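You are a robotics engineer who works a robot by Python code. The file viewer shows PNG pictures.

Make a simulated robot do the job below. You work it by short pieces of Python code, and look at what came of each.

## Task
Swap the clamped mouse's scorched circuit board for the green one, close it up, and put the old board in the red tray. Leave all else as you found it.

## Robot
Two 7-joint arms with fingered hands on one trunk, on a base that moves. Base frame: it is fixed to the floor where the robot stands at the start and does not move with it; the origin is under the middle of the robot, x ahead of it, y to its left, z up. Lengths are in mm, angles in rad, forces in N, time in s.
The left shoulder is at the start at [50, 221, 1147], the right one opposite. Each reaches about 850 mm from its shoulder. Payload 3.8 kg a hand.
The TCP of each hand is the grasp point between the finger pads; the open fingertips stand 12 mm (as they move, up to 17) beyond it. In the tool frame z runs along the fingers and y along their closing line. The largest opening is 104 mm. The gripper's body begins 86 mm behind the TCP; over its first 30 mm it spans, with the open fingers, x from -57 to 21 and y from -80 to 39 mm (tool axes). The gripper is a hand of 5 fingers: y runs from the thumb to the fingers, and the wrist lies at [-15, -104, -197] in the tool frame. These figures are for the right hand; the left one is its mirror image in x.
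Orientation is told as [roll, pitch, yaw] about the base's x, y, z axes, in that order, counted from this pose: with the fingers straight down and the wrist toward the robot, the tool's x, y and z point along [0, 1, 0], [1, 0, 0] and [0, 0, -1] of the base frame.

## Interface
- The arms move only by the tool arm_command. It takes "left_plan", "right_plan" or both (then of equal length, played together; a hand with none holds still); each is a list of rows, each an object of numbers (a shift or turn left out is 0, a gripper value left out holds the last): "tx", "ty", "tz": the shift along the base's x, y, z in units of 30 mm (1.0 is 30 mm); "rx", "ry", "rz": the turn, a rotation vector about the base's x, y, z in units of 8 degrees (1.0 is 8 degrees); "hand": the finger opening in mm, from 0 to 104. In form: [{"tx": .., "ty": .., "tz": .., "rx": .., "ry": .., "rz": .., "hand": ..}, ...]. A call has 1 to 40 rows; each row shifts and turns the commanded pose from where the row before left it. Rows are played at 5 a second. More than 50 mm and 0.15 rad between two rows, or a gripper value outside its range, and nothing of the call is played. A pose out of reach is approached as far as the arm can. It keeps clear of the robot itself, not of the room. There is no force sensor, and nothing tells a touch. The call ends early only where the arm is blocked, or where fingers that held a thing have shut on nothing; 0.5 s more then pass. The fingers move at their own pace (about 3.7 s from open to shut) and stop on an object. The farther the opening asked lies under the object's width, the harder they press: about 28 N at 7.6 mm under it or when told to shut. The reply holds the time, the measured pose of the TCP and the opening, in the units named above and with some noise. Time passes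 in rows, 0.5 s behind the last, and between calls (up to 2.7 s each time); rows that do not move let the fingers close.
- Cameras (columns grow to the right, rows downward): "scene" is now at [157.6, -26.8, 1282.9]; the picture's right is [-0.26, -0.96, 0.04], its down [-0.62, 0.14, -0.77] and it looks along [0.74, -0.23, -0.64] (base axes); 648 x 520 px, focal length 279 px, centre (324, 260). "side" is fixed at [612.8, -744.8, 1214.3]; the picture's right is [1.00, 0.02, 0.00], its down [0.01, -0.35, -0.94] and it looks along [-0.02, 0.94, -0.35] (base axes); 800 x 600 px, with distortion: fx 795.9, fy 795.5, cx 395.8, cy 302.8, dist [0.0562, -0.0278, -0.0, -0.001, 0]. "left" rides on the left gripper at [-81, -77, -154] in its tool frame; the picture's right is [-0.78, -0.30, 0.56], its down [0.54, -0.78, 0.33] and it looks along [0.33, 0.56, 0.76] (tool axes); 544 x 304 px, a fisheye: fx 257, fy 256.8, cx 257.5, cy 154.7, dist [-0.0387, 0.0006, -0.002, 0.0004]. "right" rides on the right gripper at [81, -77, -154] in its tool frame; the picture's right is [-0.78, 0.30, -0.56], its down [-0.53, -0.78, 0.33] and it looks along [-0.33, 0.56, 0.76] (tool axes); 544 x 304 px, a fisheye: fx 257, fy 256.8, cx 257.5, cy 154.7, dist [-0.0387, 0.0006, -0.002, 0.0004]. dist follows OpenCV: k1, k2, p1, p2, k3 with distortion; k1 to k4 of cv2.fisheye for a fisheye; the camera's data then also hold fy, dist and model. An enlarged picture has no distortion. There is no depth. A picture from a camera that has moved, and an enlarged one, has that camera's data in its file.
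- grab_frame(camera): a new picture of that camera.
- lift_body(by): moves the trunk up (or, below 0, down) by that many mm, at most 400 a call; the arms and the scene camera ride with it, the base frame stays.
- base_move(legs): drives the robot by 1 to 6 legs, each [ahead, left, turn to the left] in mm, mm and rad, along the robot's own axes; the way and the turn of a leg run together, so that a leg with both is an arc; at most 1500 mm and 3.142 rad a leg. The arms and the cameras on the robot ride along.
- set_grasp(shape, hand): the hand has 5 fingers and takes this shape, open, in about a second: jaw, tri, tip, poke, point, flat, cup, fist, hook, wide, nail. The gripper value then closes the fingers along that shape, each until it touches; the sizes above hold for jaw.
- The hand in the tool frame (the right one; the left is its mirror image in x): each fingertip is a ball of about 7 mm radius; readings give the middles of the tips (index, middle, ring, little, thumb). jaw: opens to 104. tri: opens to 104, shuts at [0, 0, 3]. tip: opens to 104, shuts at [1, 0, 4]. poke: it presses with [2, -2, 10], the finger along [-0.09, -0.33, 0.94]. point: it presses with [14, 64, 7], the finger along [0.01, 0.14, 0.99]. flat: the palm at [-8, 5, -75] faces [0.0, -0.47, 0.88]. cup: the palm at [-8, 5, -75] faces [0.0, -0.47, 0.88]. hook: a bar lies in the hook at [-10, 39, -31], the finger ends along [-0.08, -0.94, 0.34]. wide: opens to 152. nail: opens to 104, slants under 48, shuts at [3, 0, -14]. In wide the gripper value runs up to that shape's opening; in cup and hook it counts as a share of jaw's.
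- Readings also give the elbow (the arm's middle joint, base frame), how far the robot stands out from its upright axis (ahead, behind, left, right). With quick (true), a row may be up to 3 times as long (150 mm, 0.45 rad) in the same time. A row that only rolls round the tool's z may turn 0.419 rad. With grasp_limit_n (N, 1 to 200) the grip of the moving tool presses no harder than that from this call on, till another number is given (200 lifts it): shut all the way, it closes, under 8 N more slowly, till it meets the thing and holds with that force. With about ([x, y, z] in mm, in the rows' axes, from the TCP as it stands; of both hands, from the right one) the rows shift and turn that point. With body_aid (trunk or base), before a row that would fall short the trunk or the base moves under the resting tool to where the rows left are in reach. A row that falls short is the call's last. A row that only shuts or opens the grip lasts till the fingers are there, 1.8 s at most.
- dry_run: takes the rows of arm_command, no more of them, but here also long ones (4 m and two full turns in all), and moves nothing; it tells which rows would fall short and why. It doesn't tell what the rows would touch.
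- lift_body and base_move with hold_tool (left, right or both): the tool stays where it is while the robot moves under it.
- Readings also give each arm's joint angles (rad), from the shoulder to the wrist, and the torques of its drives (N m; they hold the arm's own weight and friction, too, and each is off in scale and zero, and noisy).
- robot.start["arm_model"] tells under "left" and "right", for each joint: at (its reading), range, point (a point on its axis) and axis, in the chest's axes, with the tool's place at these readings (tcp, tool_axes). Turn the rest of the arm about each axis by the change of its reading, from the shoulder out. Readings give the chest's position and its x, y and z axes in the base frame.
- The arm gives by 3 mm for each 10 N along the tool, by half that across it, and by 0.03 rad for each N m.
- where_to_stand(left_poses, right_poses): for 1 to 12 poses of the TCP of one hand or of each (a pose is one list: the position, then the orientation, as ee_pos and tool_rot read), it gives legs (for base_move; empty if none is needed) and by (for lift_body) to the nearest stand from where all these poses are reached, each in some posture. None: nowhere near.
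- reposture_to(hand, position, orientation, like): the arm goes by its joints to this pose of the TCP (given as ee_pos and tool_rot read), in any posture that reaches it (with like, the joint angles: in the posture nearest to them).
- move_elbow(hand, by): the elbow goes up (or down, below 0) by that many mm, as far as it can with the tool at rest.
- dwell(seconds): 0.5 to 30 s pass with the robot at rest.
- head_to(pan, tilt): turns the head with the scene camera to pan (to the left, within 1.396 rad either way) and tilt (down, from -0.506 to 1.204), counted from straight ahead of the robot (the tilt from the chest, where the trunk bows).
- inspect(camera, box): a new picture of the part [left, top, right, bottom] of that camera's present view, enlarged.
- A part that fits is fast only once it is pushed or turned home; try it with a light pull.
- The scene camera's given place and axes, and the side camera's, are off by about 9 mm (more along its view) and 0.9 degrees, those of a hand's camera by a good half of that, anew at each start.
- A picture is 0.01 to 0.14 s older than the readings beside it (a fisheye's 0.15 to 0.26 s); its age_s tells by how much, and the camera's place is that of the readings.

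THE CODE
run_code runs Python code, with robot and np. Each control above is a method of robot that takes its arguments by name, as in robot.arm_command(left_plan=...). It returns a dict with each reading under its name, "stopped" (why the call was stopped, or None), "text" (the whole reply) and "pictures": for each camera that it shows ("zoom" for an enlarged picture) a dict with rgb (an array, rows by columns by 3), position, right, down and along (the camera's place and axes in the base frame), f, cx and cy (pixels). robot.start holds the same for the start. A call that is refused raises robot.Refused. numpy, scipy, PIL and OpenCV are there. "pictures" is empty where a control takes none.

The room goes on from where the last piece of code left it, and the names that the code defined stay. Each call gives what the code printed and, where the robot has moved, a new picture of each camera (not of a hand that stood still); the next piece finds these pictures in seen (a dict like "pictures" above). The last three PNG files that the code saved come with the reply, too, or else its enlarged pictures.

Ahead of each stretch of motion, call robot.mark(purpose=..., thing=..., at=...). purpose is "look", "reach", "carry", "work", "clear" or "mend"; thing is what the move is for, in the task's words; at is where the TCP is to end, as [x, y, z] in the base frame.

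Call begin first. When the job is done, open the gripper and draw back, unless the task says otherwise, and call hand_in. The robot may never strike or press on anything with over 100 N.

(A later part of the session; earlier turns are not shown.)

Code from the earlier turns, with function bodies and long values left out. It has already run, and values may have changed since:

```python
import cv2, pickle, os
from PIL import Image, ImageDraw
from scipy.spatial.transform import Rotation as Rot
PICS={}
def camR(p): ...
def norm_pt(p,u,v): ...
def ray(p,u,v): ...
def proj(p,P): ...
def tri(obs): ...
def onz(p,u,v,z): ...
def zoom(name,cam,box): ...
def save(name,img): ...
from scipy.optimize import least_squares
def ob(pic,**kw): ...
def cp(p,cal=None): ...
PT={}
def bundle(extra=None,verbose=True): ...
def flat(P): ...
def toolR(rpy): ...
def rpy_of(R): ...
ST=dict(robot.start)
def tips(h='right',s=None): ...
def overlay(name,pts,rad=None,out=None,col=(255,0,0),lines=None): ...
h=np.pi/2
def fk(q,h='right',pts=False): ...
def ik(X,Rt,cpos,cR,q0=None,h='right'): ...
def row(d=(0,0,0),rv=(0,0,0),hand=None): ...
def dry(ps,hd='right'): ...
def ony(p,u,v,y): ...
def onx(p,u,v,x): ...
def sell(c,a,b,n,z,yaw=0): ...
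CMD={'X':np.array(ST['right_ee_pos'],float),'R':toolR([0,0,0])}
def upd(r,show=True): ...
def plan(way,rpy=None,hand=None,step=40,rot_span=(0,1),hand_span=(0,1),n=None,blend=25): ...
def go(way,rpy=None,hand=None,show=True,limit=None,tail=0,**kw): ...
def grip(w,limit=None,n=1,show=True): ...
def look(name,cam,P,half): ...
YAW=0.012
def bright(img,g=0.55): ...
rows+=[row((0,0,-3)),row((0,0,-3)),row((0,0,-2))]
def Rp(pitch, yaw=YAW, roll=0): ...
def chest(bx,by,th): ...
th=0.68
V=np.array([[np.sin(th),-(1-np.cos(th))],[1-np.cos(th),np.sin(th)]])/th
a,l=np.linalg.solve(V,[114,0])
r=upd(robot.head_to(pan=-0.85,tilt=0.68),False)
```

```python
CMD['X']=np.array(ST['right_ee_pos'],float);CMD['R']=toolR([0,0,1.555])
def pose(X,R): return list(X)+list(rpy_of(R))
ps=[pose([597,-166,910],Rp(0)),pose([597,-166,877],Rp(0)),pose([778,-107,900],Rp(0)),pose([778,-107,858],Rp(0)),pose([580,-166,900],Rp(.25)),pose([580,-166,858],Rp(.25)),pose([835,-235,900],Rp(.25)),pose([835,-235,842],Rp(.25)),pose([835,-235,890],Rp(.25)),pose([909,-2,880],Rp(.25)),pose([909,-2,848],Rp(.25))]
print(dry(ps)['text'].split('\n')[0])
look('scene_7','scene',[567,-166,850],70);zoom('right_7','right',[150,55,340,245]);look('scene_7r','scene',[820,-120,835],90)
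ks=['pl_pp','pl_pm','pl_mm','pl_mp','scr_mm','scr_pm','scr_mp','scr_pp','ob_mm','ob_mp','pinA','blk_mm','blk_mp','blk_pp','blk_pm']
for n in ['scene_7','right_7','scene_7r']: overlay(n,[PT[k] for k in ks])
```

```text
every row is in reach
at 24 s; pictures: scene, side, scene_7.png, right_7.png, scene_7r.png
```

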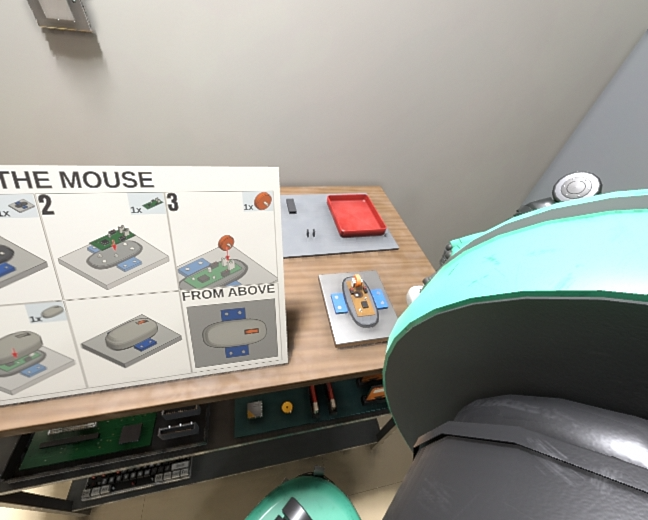

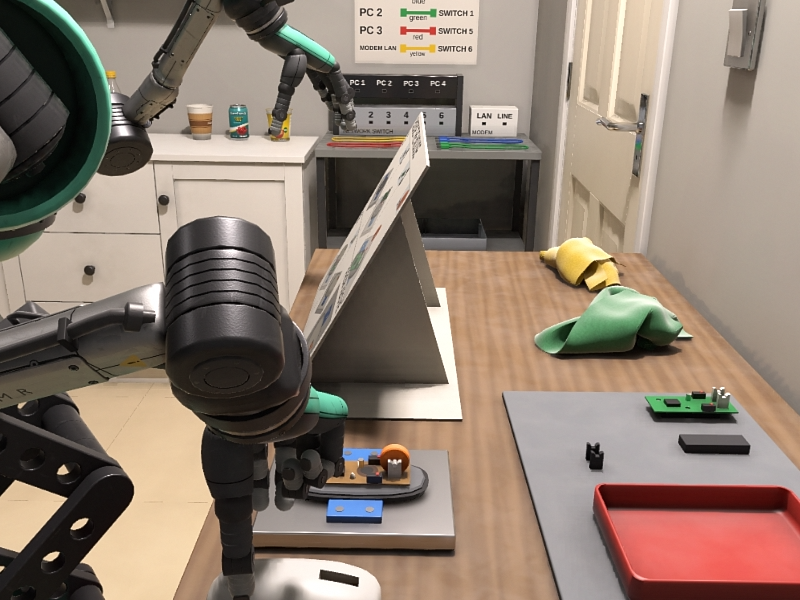

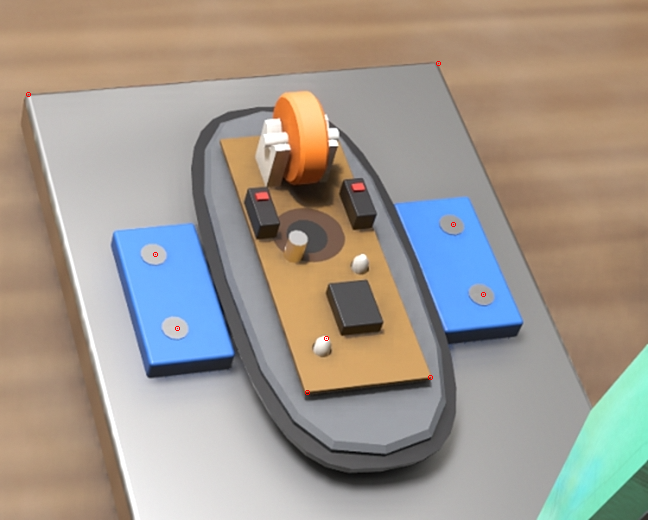

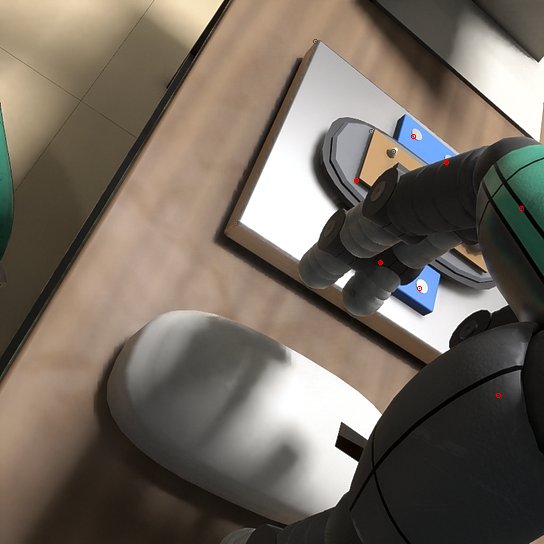

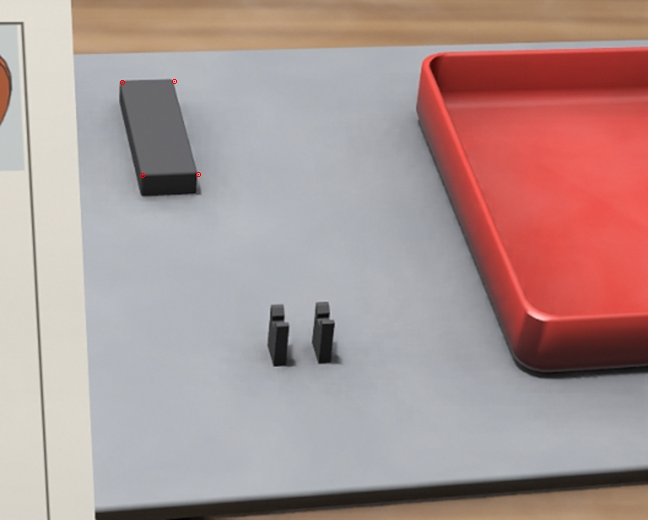

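```python
ob('scene_7',pl_pp=(26,95),pl_pm=(438,63),scr_pp=(153.5,254.5),scr_mp=(175,328),scr_pm=(452,224.5),scr_mm=(482,294),ob_mm=(430,377),ob_mp=(305,391),ob_pp=(219,139),pinA=(322,337),pinB=(361,255))
ob('right_7',pl_mp=(318,39),pl_mm=(240,221),scr_mp=(416.5,134.5),scr_pm=(422,286),ob_mm=(359,179),ob_mp=(373,129))
ob('right_6',pl_mp=(304,48),pl_mm=(210,233),scr_mp=(403,146),scr_pm=(403,303),ob_mm=(338,191),ob_mp=(358,139))
ob('scene_7r',blk_mm=(196,174),blk_mp=(141,176),blk_pp=(120,81),blk_pm=(173,79),rN_b=(332,362),rN_t=(334,321),rF_b=(287,365),rF_t=(288,323))
ob('side_rest',rN_b=(363,387),rN_t=(372,289),rF_b=(340,335),rF_t=(348,238))
ob('scene_7',axN=(338,134));ob('side_in',axN=(599,242));ob('scene_open',axN=(307,120))
bundle(flat)
print(ony(cp('side_rest'),445,290,PT['rN_t'][1]),ony(cp('side_rest'),407,312,PT['rN_t'][1]),onx(cp('scene_7r'),321,321,PT['rN_t'][0]),onx(cp('scene_7r'),275,323,PT['rN_t'][0]))
print('axle far',onz(cp('scene_7'),266,139,PT['axN'][2]))
robot.mark(purpose="reach",thing="the mouse's wheel",at=[598,-166,896])
upd(robot.set_grasp(shape='tip',hand='right'),False)
r=go([[598,-166,915],[598,-166,896]],Rp(0),hand=24,n=14,blend=20)
```

```text
pl_pp [644.7 -99.7 836. ] []
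pl_pm [ 646.1 -227.8  836. ] [('side_pl', 0.7), ('left_pl', 1.0), ('right_1', 0.9)]
pl_mm [ 488.2 -230.2  836. ] [('left_pl', 2.3), ('right_1', 1.8), ('right_7', 1.4), ('right_6', 1.8)]
pl_mp [ 485.9 -102.3  836.1] [('left_pl', 1.7), ('right_1', 1.6), ('right_7', 1.5), ('right_6', 0.9)]
scr_mm [ 555.2 -208.3  843.8] [('right_1', 1.8), ('right_in', 1.2)]
scr_pm [ 579.2 -207.9  843.9] [('right_1', 1.6), ('right_in', 1.4), ('right_7', 1.2), ('right_6', 1.2)]
slot_mp [ 583.8 -160.1  878.3] [('right_1', 1.5)]
slot_pp [ 610.6 -159.8  872.5] []
slot_mm [ 583.9 -169.7  878.2] [('right_1', 1.1)]
slot_pm [ 610.7 -169.5  872.1] []
scr_mp [ 553.4 -122.3  844.1] [('left_pl', 0.9), ('right_1', 1.3), ('right_7', 1.0), ('right_6', 0.9)]
scr_pp [ 577.5 -121.9  844. ] [('left_pl', 1.2), ('right_1', 1.8)]
mat_mm [ 724.3 -316.1  823.9] []
blk_mm [867.8 -80.  838. ] [('scene_mat', 0.8)]
blk_mp [867.5 -60.3 838. ] [('scene_mat', 0.8)]
blk_pp [926.9 -58.7 838.4] []
blk_pm [927.3 -78.3 838.2] []
gb_mm [855.9 -17.8 840.3] []
gb_pm [939.5 -15.  840.4] []
ob_mm [ 527.  -182.3  850.6] [('right_in', 1.0), ('right_6', 1.4)]
ob_mp [ 526.1 -148.9  851.3] [('right_7', 1.3), ('right_6', 0.9)]
ob_pm [ 610.5 -181.6  850.9] []
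pinA [ 538.5 -156.2  855.5] []
pinB [ 562.8 -174.   855.5] []
ob_pp [ 612.4 -148.1  848.3] []
rN_b [ 773.4 -114.   829.1] []
rN_t [ 773.5 -113.4  845.8] []
rF_b [772.8 -98.9 829.1] []
rF_t [772.8 -98.3 845.9] []
axN [ 597.5 -175.2  864.7] []
known [('side_rh0', 0.5), ('side_rh0', 1.1), ('side_rh0', 1.5), ('side_lh0', 1.4), ('side_lh0', 0.1), ('scene_rh0', 0.6), ('scene_rh0', 0.9), ('scene_rh0', 0.6), ('scene_rh0', 0.2), ('scene_1', 0.8), ('scene_1', 1.0), ('side_1', 1.1), ('side_1', 1.0), ('right_1', 2.7), ('right_1', 2.7), ('right_1', 1.1), ('right_h0', 0.6), ('right_h0', 1.0), ('right_h0', 0.7)]
scene [ 3.1 -2.1 20.8] [-0.19 -0.27 -0.39]
side [ 0.9  3.1 -5.9] [ 0.59 -0.29 -0.72]
right [3.  4.1 2. ] [ 0.49 -0.26  0.45]
left [-4.7  1.9  9.2] [-0.15 -0.73  0.06]
[ 784.2 -113.4  845.7] [ 778.9 -113.4  841.8] [ 773.5 -108.9  846.6] [773.5 -93.9 846.4]
axle far [ 597.5 -154.8  864.7]
stopped None t 28.3
  right_ee_pos [599.4, -163.3, 896.8]
  right_tool_rot [0.002, 0.001, 1.583]
  right_width 22.1
  right_fingertips [[0.1, 18.5, 3.8], [-9.0, -4.5, -46.6], [-24.7, -7.0, -55.6], [-37.2, -8.8, -61.6], [-0.4, -20.3, 2.9]]
  right_joint angles [-0.693, 0.82, 1.03, 2.129, 1.726, -1.503, -0.986]
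  right_joint torques [0.94, 8.05, 7.32, 1.92, 0.49, 0.34, -0.18]
  right_elbow [328.9, -406.1, 1015.8]
  chest position [120.5, 6.0, 1152.4]
  cmd [ 598. -166.  896.] [0.    0.    1.583]
at 28 s; pictures: scene, right, side
```

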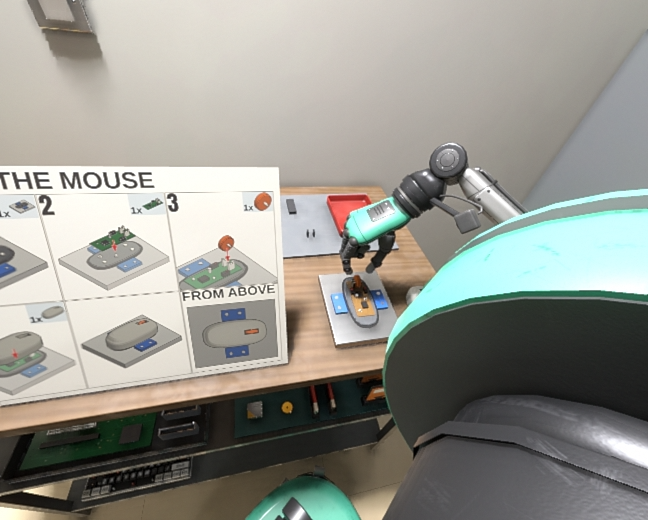

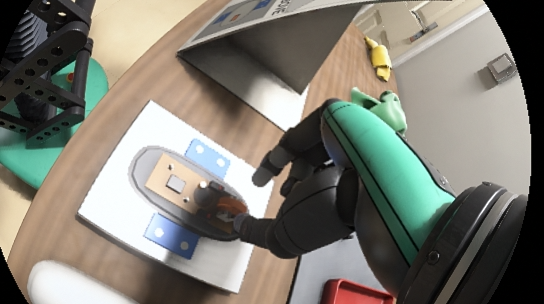

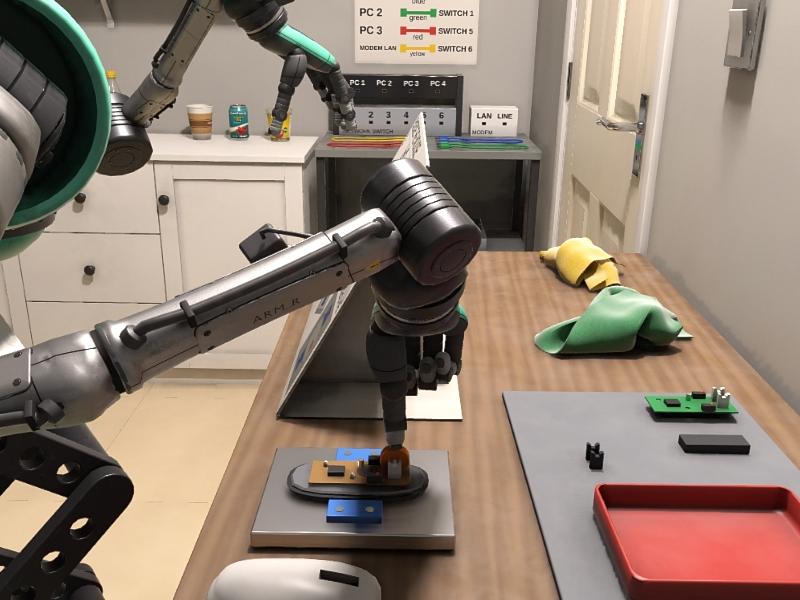

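```python
def trio(tag,P,half=35,g=0.65,pts=None,rad=None,lines=None,rhalf=None):
    for c in ['scene','side','right']:
        n=f'{c}_{tag}'; look(n,c,P,half if c!='right' else (rhalf or half*1.2))
        show(n,g,pts,rad,lines)
def show(n,g=0.65,pts=None,rad=None,lines=None):
    p=cp(n); im=Image.fromarray(bright(p['rgb'],g)); d=ImageDraw.Draw(im)
    if pts is not None:
        pts=np.atleast_2d(pts)
        for P,(u,v) in zip(pts,proj(p,pts)):
            r=1.5 if rad is None else rad*p['f']/((P-p['position'])@p['along'])
            d.ellipse([u-r,v-r,u+r,v+r],outline=(255,0,0))
    for L in (lines or []): d.line([tuple(x) for x in proj(p,L)],fill=(0,255,255))
    im.save(n+'.png')
def circ(c,r,ax='y',R=None):
    t=np.linspace(0,2*np.pi,50); P={'y':np.c_[np.cos(t),0*t,np.sin(t)],'z':np.c_[np.cos(t),np.sin(t),0*t]}[ax]*r
    return (P if R is None else P@R.T)+c
WH=np.array([597.5,-165.2,864.6])
trio('8',[598,-165,878],30,pts=tips()[[0,4]],rad=7,lines=[circ(WH+[0,s,0],12) for s in(-3,3)])
```

```text
at 28 s; pictures: scene_8.png, side_8.png, right_8.png
```

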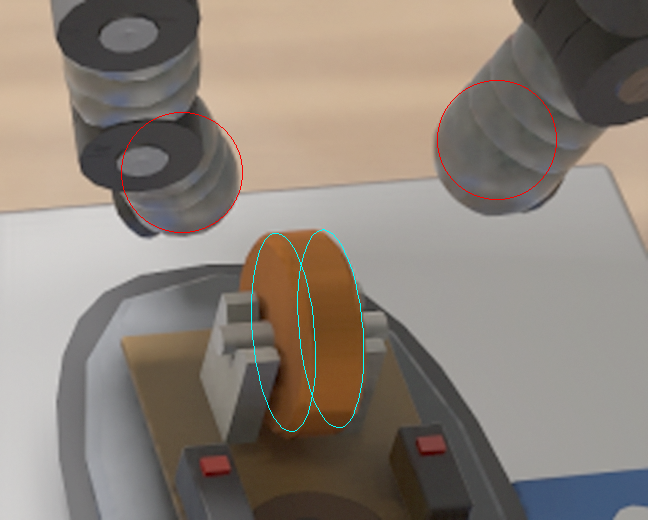

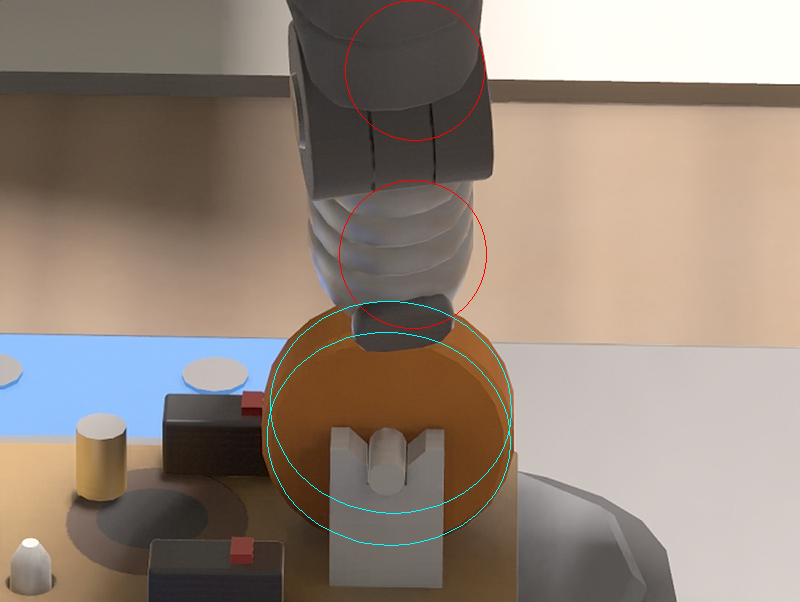

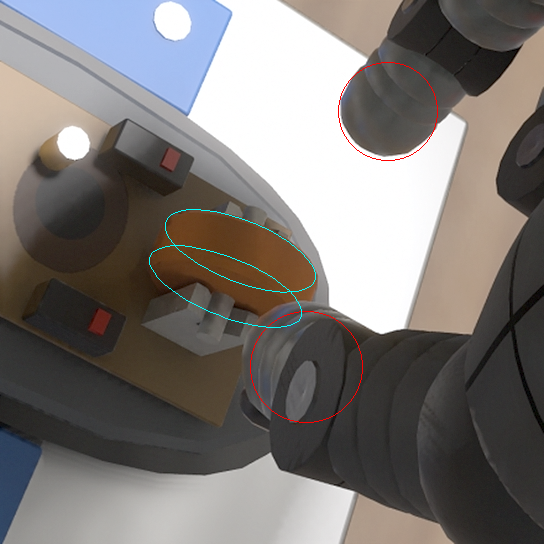

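```python
robot.mark(purpose="reach",thing="the mouse's wheel",at=[598,-164,877.5])
r=go([[597,-166.6,876.8]],hand=17,n=5,tail=1)
trio('9',[598,-165,870],26,pts=tips()[[0,4]],rad=7)
```

```text
stopped None t 29.8
  right_ee_pos [597.7, -164.4, 878.5]
  right_tool_rot [0.0, 0.001, 1.581]
  right_width 15.9
  right_fingertips [[-0.4, 14.7, 4.1], [-7.6, -4.4, -46.8], [-25.3, -7.2, -56.3], [-36.0, -7.6, -61.4], [-0.2, -16.8, 3.3]]
  right_joint angles [-0.716, 0.806, 0.995, 2.121, 1.707, -1.461, -1.021]
  right_joint torques [1.45, 8.18, 7.31, 1.99, 0.5, 0.39, -0.15]
  right_elbow [320.8, -406.6, 1014.1]
  chest position [120.7, 6.1, 1152.0]
  cmd [ 597.  -166.6  876.8] [0.    0.    1.583]
at 30 s; pictures: scene, right, side, scene_9.png, side_9.png, right_9.png
```

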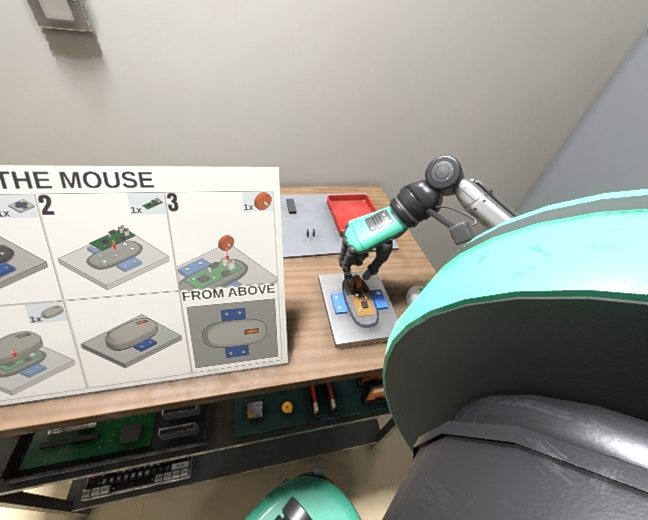

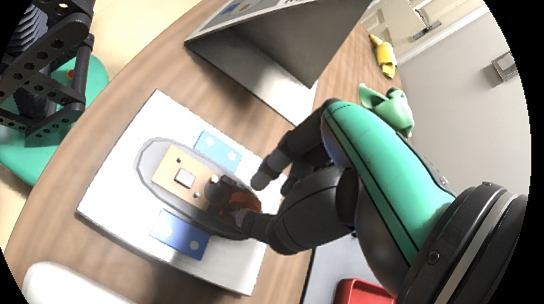

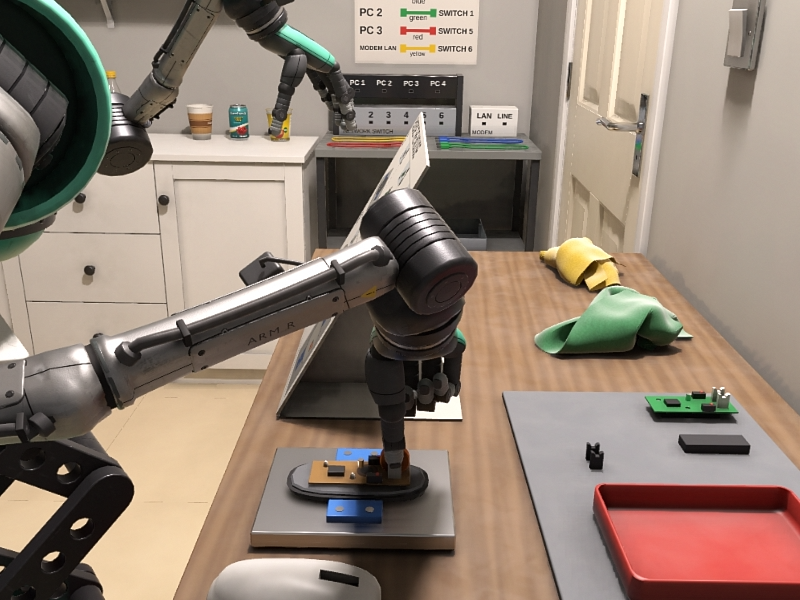

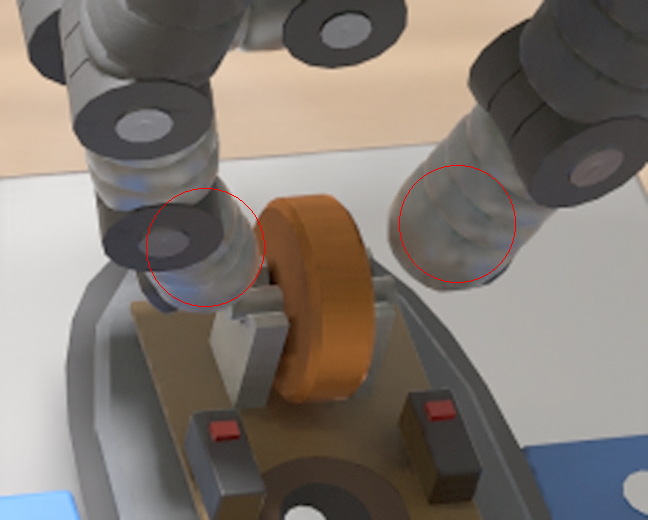

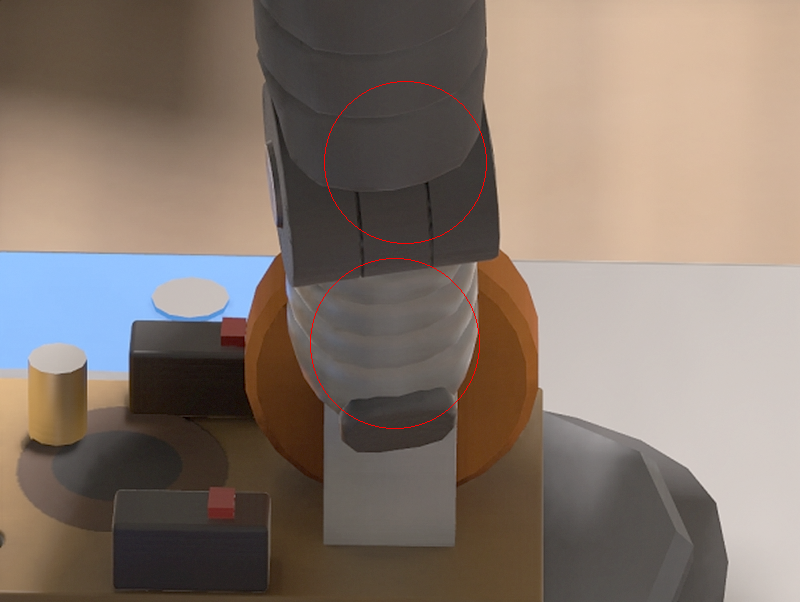

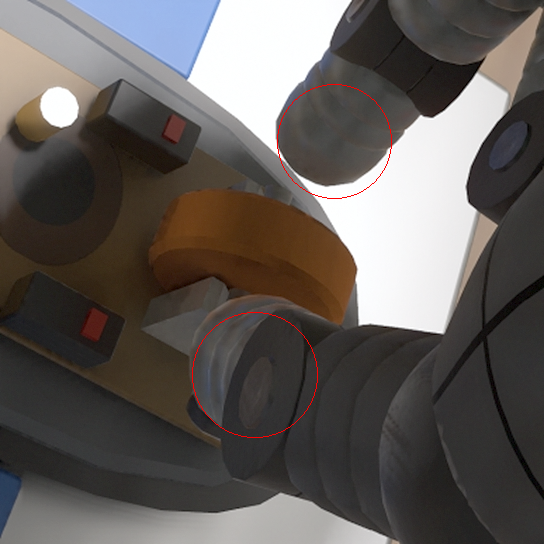

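```python
rows=[row((0.3,0,-1.2)),{'hand':0.0},row()]
r=robot.arm_command(right_plan=rows,grasp_limit_n=5);CMD['X']=CMD['X']+[0.3,0,-1.2];upd(r)
W0={'cmd':dict(CMD),'st':dict(ST)}
trio('10',[598,-165,870],26,pts=tips()[[0,4]],rad=7)
```

```text
stopped None t 31.4
  right_ee_pos [595.9, -163.2, 876.9]
  right_tool_rot [0.0, 0.001, 1.581]
  right_width 2.0
  right_fingertips [[1.1, 8.3, 5.0], [-8.1, -4.2, -53.8], [-24.7, -7.0, -61.1], [-35.6, -6.9, -66.7], [0.0, -10.5, 2.9]]
  right_joint angles [-0.716, 0.803, 0.991, 2.122, 1.705, -1.457, -1.023]
  right_joint torques [0.82, 7.83, 7.13, 1.96, 0.35, 0.32, -0.09]
  right_elbow [319.1, -406.4, 1014.8]
  chest position [120.6, 6.1, 1152.0]
  cmd [ 597.3 -166.6  875.6] [0.    0.    1.583]
at 31 s; pictures: scene, right, side, scene_10.png, side_10.png, right_10.png
```

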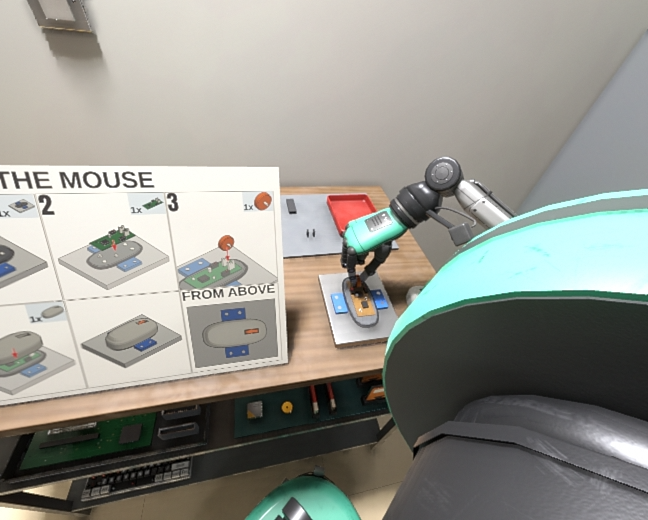

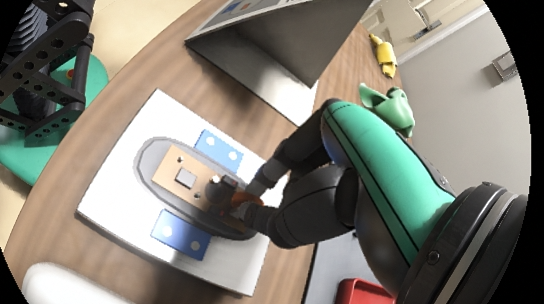

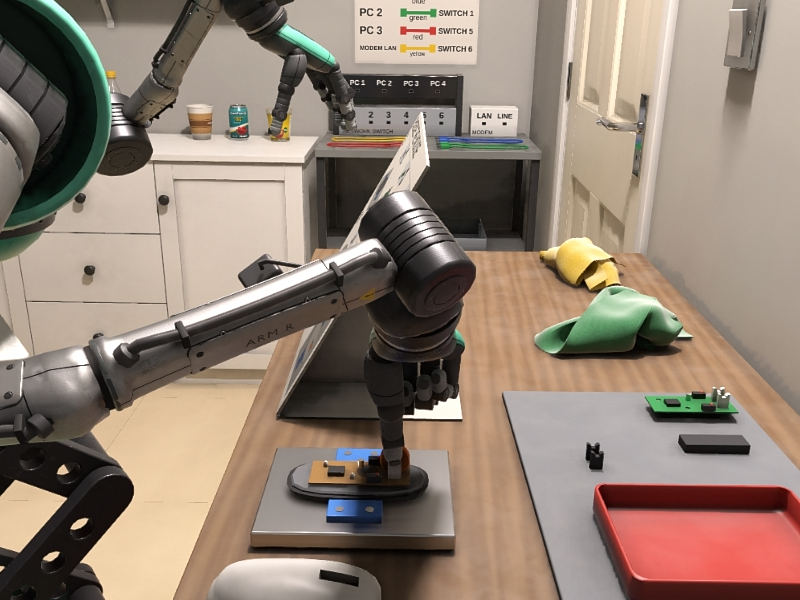

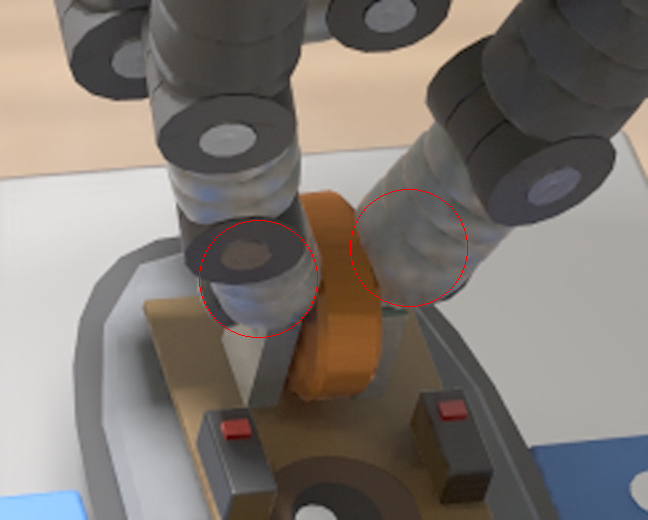

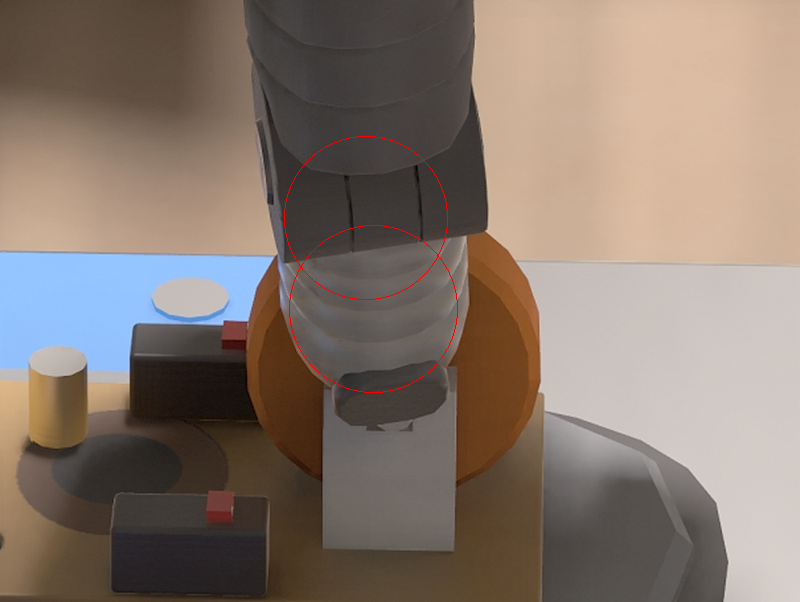

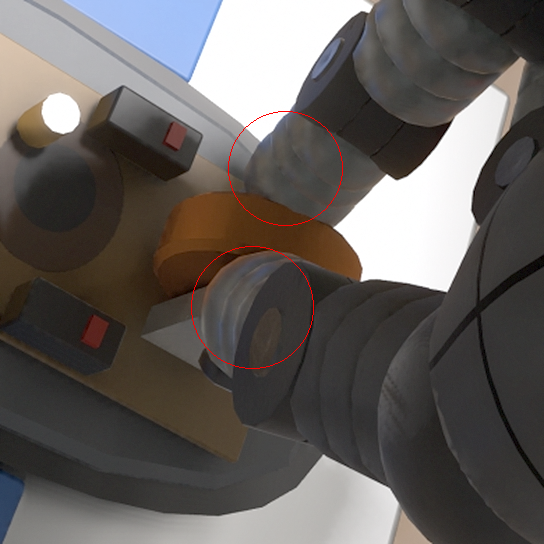

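```python
robot.mark(purpose="carry",thing="the mouse's wheel",at=[597,-164,903])
r=go([CMD['X']+[0,0,26]],n=6)
trio('11',[598,-165,885],30)
```

```text
stopped None t 32.9
  right_ee_pos [596.9, -165.2, 902.1]
  right_tool_rot [-0.001, 0.002, 1.582]
  right_width 1.9
  right_fingertips [[1.1, 8.3, 5.0], [-7.9, -3.9, -57.0], [-24.8, -5.9, -64.3], [-36.4, -6.5, -69.5], [0.0, -10.5, 2.9]]
  right_joint angles [-0.703, 0.82, 1.054, 2.135, 1.74, -1.513, -0.983]
  right_joint torques [1.45, 8.99, 7.57, 1.85, 0.53, 0.35, -0.09]
  right_elbow [327.1, -407.8, 1016.4]
  chest position [120.6, 6.1, 1152.0]
  cmd [ 597.3 -166.6  901.6] [0.    0.    1.583]
at 33 s; pictures: scene, right, side, scene_11.png, side_11.png, right_11.png
```

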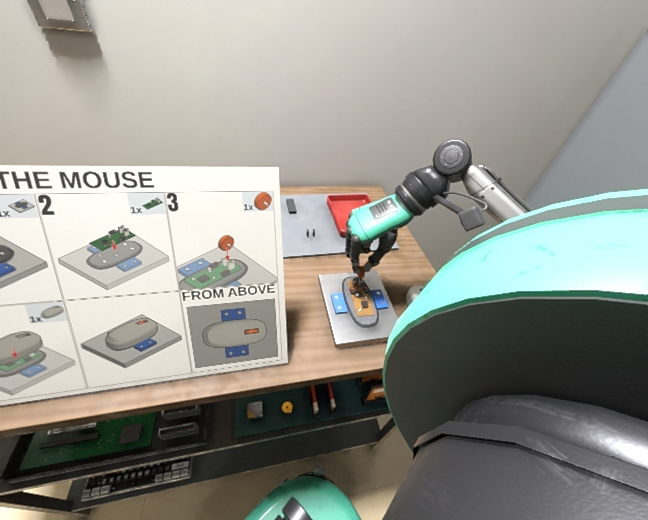

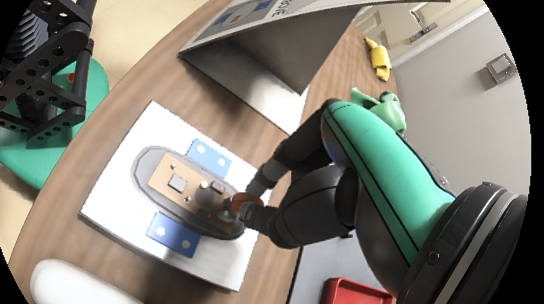

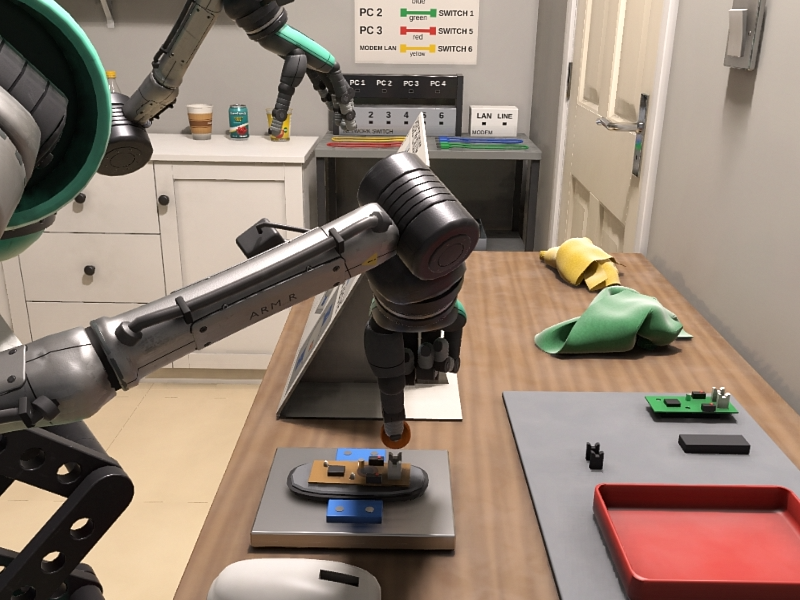

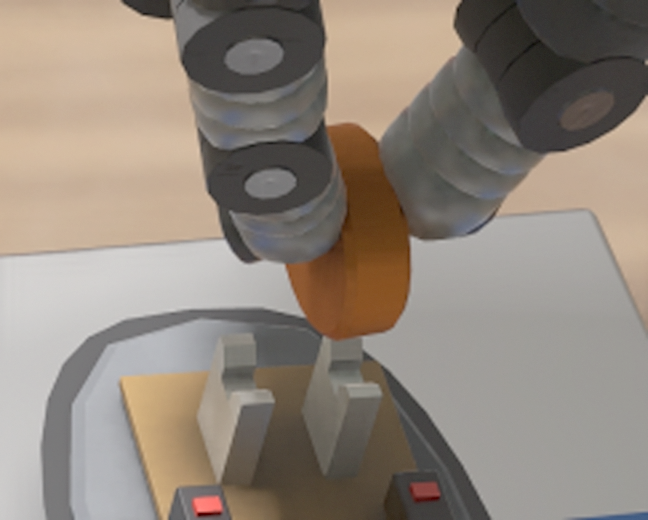

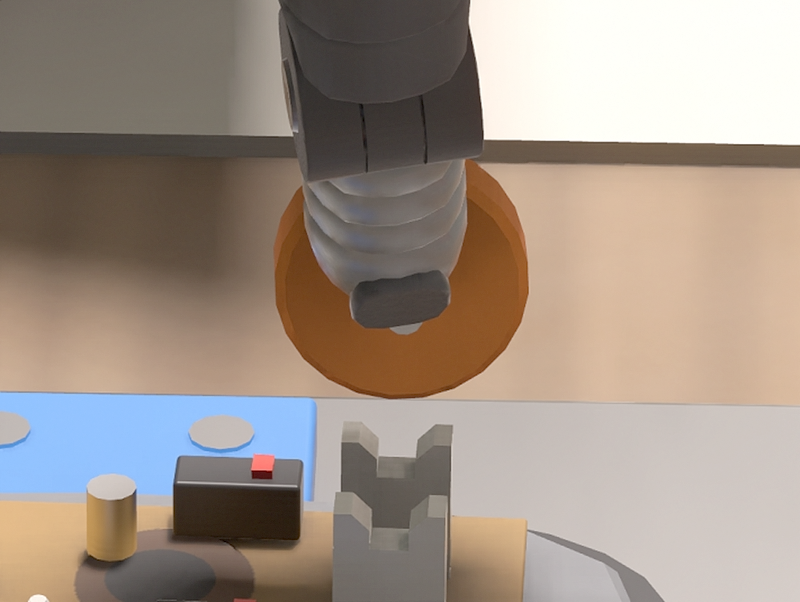

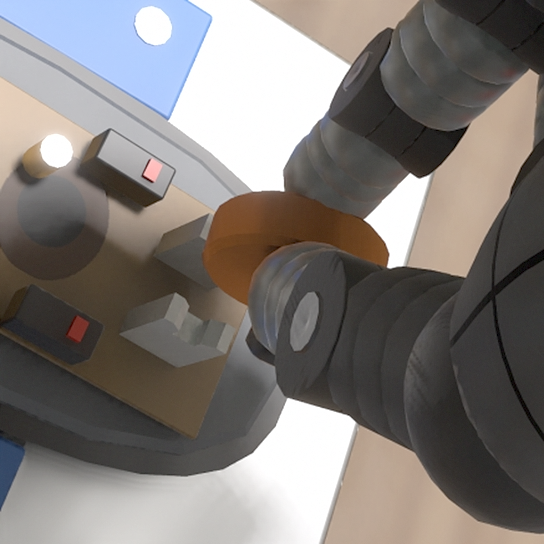

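```python
from scipy.spatial import ConvexHull
def omask(n):
    im=cv2.GaussianBlur(PICS[n]['rgb'].astype(np.float32),(0,0),1.0); r,g,b=im.transpose(2,0,1)
    m=((g/(r+1)<0.56)&(g/(r+1)>0.25)&(b/(r+1)<0.30)&(r>25)).astype(np.uint8)
    m=cv2.morphologyEx(m,cv2.MORPH_OPEN,np.ones((5,5),np.uint8))
    k,lab,st,_=cv2.connectedComponentsWithStats(m); 
    return np.isin(lab,[i for i in range(1,k) if st[i,4]>0.15*st[1:,4].max()]).astype(np.uint8)
def hullpts(n):
    m=omask(n); c=np.vstack([x[:,0] for x in cv2.findContours(m,cv2.RETR_EXTERNAL,cv2.CHAIN_APPROX_NONE)[0]]).astype(float)
    H=ConvexHull(c); d=(c@H.equations[:,:2].T+H.equations[:,2]).max(1); return c[d>-1.5][::3]
WD=[12,3,11,4]
def wheel_pts(x,wd=None):
    wd=WD if wd is None else wd; R=Rot.from_euler('zx',[x[3],x[4]]).as_matrix()
    return [circ(x[:3]+R@[0,s*t,0],r,R=R) for r,t in((wd[0],wd[1]),(wd[2],wd[3])) for s in(-1,1)]
def sil_res(p,P,c):
    uv=proj(p,P);H=ConvexHull(uv);return (c@H.equations[:,:2].T+H.equations[:,2]).max(1)*np.linalg.norm(P[0]-p['position'])/p['f']
def fit_wheel(ns,x0,draw=True,extra={}):
    C={n:(np.array(extra[n],float) if n in extra else hullpts(n)) for n in ns};Pp={n:cp(n) for n in ns}
    def f(x):
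        out=[]
        for i,n in enumerate(ns):
            sh=x[5+3*i:8+3*i]; out+=[sil_res(Pp[n],np.vstack(wheel_pts(x))+sh,C[n])/0.15*np.sqrt(30/len(C[n])),sh/(0.3 if 'side' in n else 0.8)]
        return np.concatenate(out)
    s=least_squares(f,np.r_[x0,np.zeros(3*len(ns))],loss='soft_l1',x_scale=np.r_[1,1,1,.05,.05,np.ones(3*len(ns))])
    x=s.x;print('wheel',x[:3].round(2),'yaw,roll deg',np.degrees(x[3:5]).round(1),'shifts',x[5:].round(1),'cost',round(s.cost,1))
    if draw:
        for i,n in enumerate(ns):
            show(n,lines=[L+x[5+3*i:8+3*i] for L in wheel_pts(x)]); im=Image.open(n+'.png');d=ImageDraw.Draw(im);d.point([tuple(q) for q in C[n]],fill=(255,0,0));im.save(n+'.png')
    return x
xw=fit_wheel(['scene_9','side_8','right_9'],np.r_[WH,0,0])
```

```text
wheel [ 597.23 -173.66  869.78] yaw,roll deg [ 0. -0.] shifts [-4.6 11.6 -0.1  0.3 -0.3  0.1 -1.4  6.3 -0.9] cost 75.4
at 33 s; pictures: scene_9.png, side_8.png, right_9.png
```

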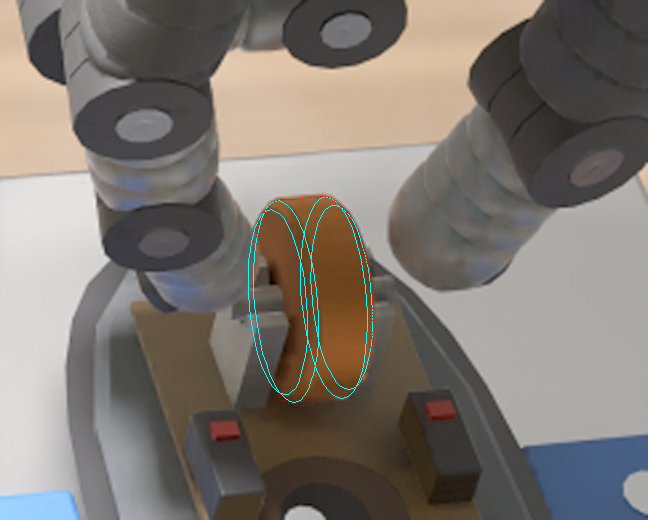

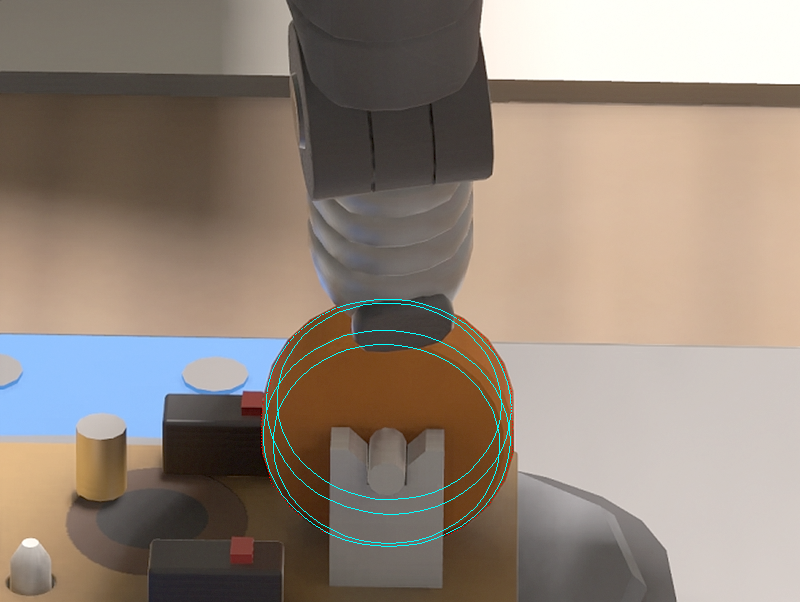

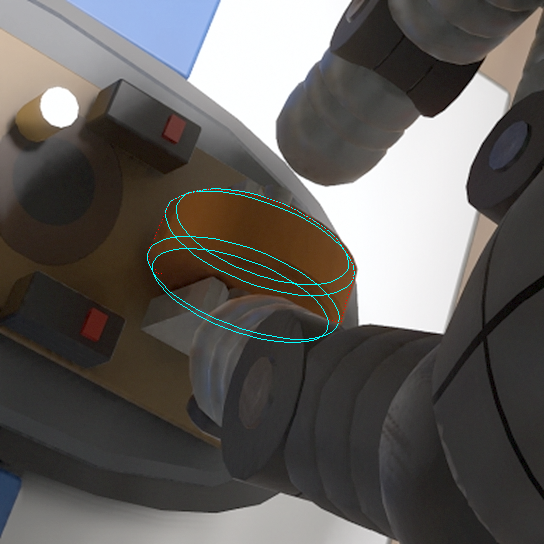

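```python
xw=fit_wheel(['scene_11','side_11','right_11'],np.r_[WH+[0,0,25],0,0])
```

```text
wheel [ 597.98 -172.73  892.44] yaw,roll deg [ 3.5 -3.9] shifts [-0.5  6.5 -2.2  0.1 -0.3  0.3 -0.2  5.7 -1. ] cost 71.9
at 33 s; pictures: scene_11.png, side_11.png, right_11.png
```

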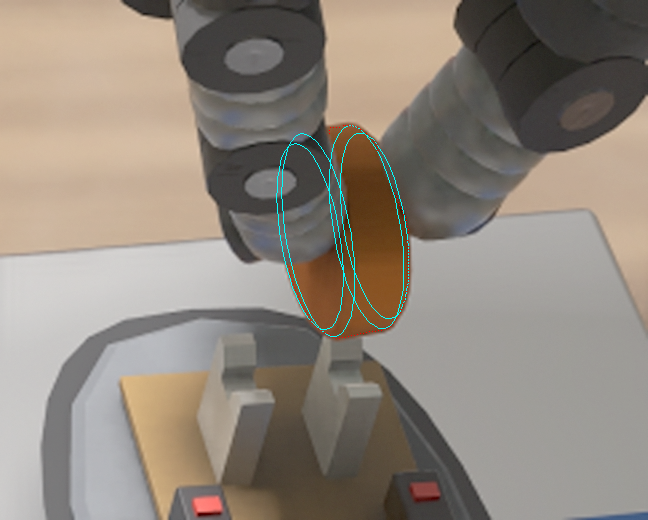

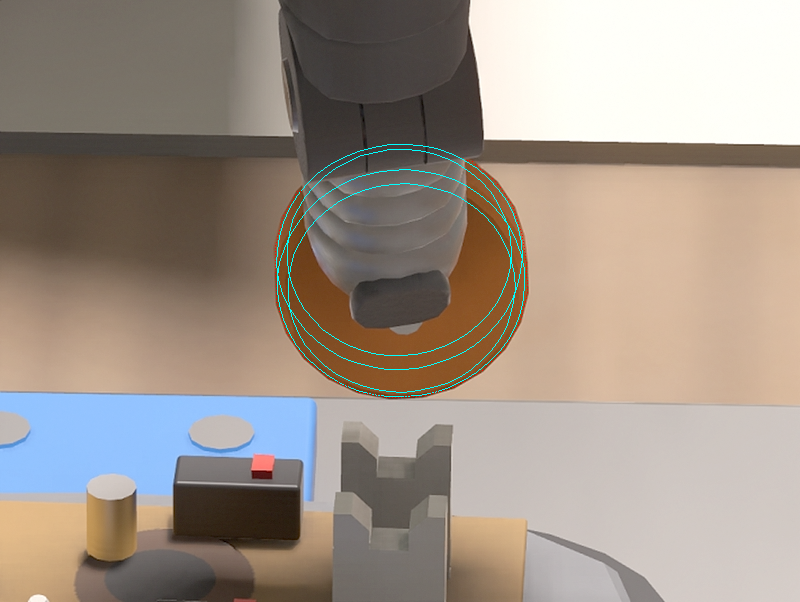

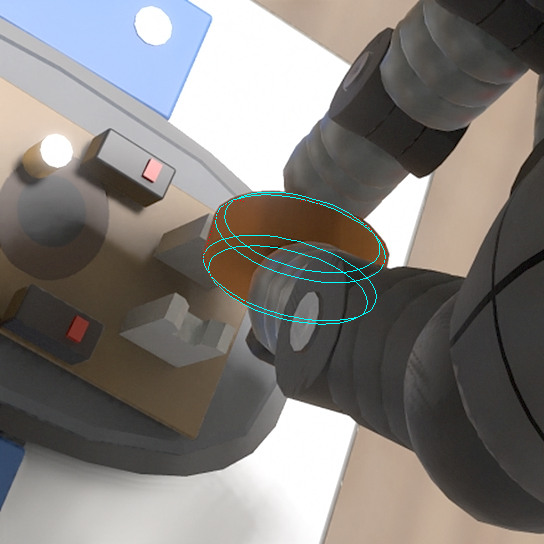

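```python
def rob(r): return np.sign(r)*np.sqrt(2*(np.sqrt(1+r*r)-1))
def fit_wheel(ns,x0,draw=True,extra={}):
    C={n:(np.array(extra[n],float) if n in extra else hullpts(n)) for n in ns};Pp={n:cp(n) for n in ns}
    def f(x):
        out=[[(x[-1]-0.2)/0.15]]
        for i,n in enumerate(ns):
            sh=x[5+3*i:8+3*i]; out+=[rob((sil_res(Pp[n],np.vstack(wheel_pts(x))+sh,C[n])-x[-1])/0.12)*np.sqrt(30/len(C[n])),sh/(0.2 if 'side' in n else 0.5)]
        return np.concatenate(out)
    s=least_squares(f,np.r_[x0[:5],np.zeros(3*len(ns)),0.2],x_scale=np.r_[1,1,1,.05,.05,np.ones(3*len(ns)+1)])
    x=s.x;print('wheel',x[:3].round(2),'yaw,roll deg',np.degrees(x[3:5]).round(1),'shifts',x[5:].round(2),'cost',round(s.cost,1))
    if draw:
        for i,n in enumerate(ns):
            show(n,lines=[L+x[5+3*i:8+3*i] for L in wheel_pts(x)]); im=Image.open(n+'.png');d=ImageDraw.Draw(im);d.point([tuple(q) for q in C[n]],fill=(255,0,0));im.save(n+'.png')
    return x
x0=fit_wheel(['scene_9','side_8','right_9'],np.r_[WH,0,0],False)
xw=fit_wheel(['scene_11','side_11','right_11'],np.r_[WH+[0,0,25],0,0],False)
print(xw[:3]-ST['right_ee_pos'])
# old board fork corners (outer -x top corners)
print(tri([(cp('side_11'),335,507),(cp('scene_11'),380,396),(cp('right_11'),176,292)]),tri([(cp('side_11'),342,436),(cp('scene_11'),274,402)]))
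```

```text
wheel [ 597.32 -164.97  864.48] yaw,roll deg [-0.3 -0.4] shifts [-0.06  0.57 -0.45 -0.06 -0.01  0.04  0.44 -0.53  0.2   0.3 ] cost 45.9
wheel [ 598.08 -166.77  889.3 ] yaw,roll deg [ 3.  -4.6] shifts [ 0.42  0.03 -0.13 -0.18 -0.11  0.02  0.72  0.68  0.01  0.17] cost 69.4
[  1.18356129  -1.57379657 -12.80348384]
(array([ 591.7, -172.5,  867.4]), [1.3, 1.7, 2.5]) (array([ 591.9, -160.9,  866.9]), [0.2, 0.2])
at 33 s; pictures: none, as the robot has not moved
```

```python
REST=np.array([778.6,-103.8,843.5])
Rw=Rot.from_euler('zx',[np.radians(3.1),np.radians(-4.3)]); Rc=(Rot.from_euler('z',0.014)*Rw.inv()).as_matrix()
robot.mark(purpose="carry",thing="the mouse's wheel",at=[777.6,-103.2,857])
r=go([[740,-118,902],[777.6,-105,875]],Rc@CMD['R'],step=32,blend=40,tail=1)
trio('12',REST+[0,0,10],30)
```

```text
stopped None t 35.3
  right_ee_pos [777.3, -103.4, 875.3]
  right_tool_rot [0.001, -0.071, 1.548]
  right_width 1.9
  right_fingertips [[1.1, 8.3, 5.0], [-7.9, -3.9, -57.0], [-24.8, -5.6, -63.7], [-36.4, -6.5, -69.5], [0.0, -10.5, 2.9]]
  right_joint angles [-0.531, 1.7, 0.321, 1.386, 2.498, -0.984, -1.396]
  right_joint torques [9.26, 11.82, 8.84, -1.78, 0.48, 0.21, -0.09]
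  right_elbow [501.2, -346.0, 1167.4]
  chest position [121.0, 5.2, 1153.0]
  cmd [ 777.6 -105.   875. ] [-1.000e-03 -7.500e-02  1.543e+00]
at 35 s; pictures: scene, right, side, scene_12.png, side_12.png, right_12.png
```

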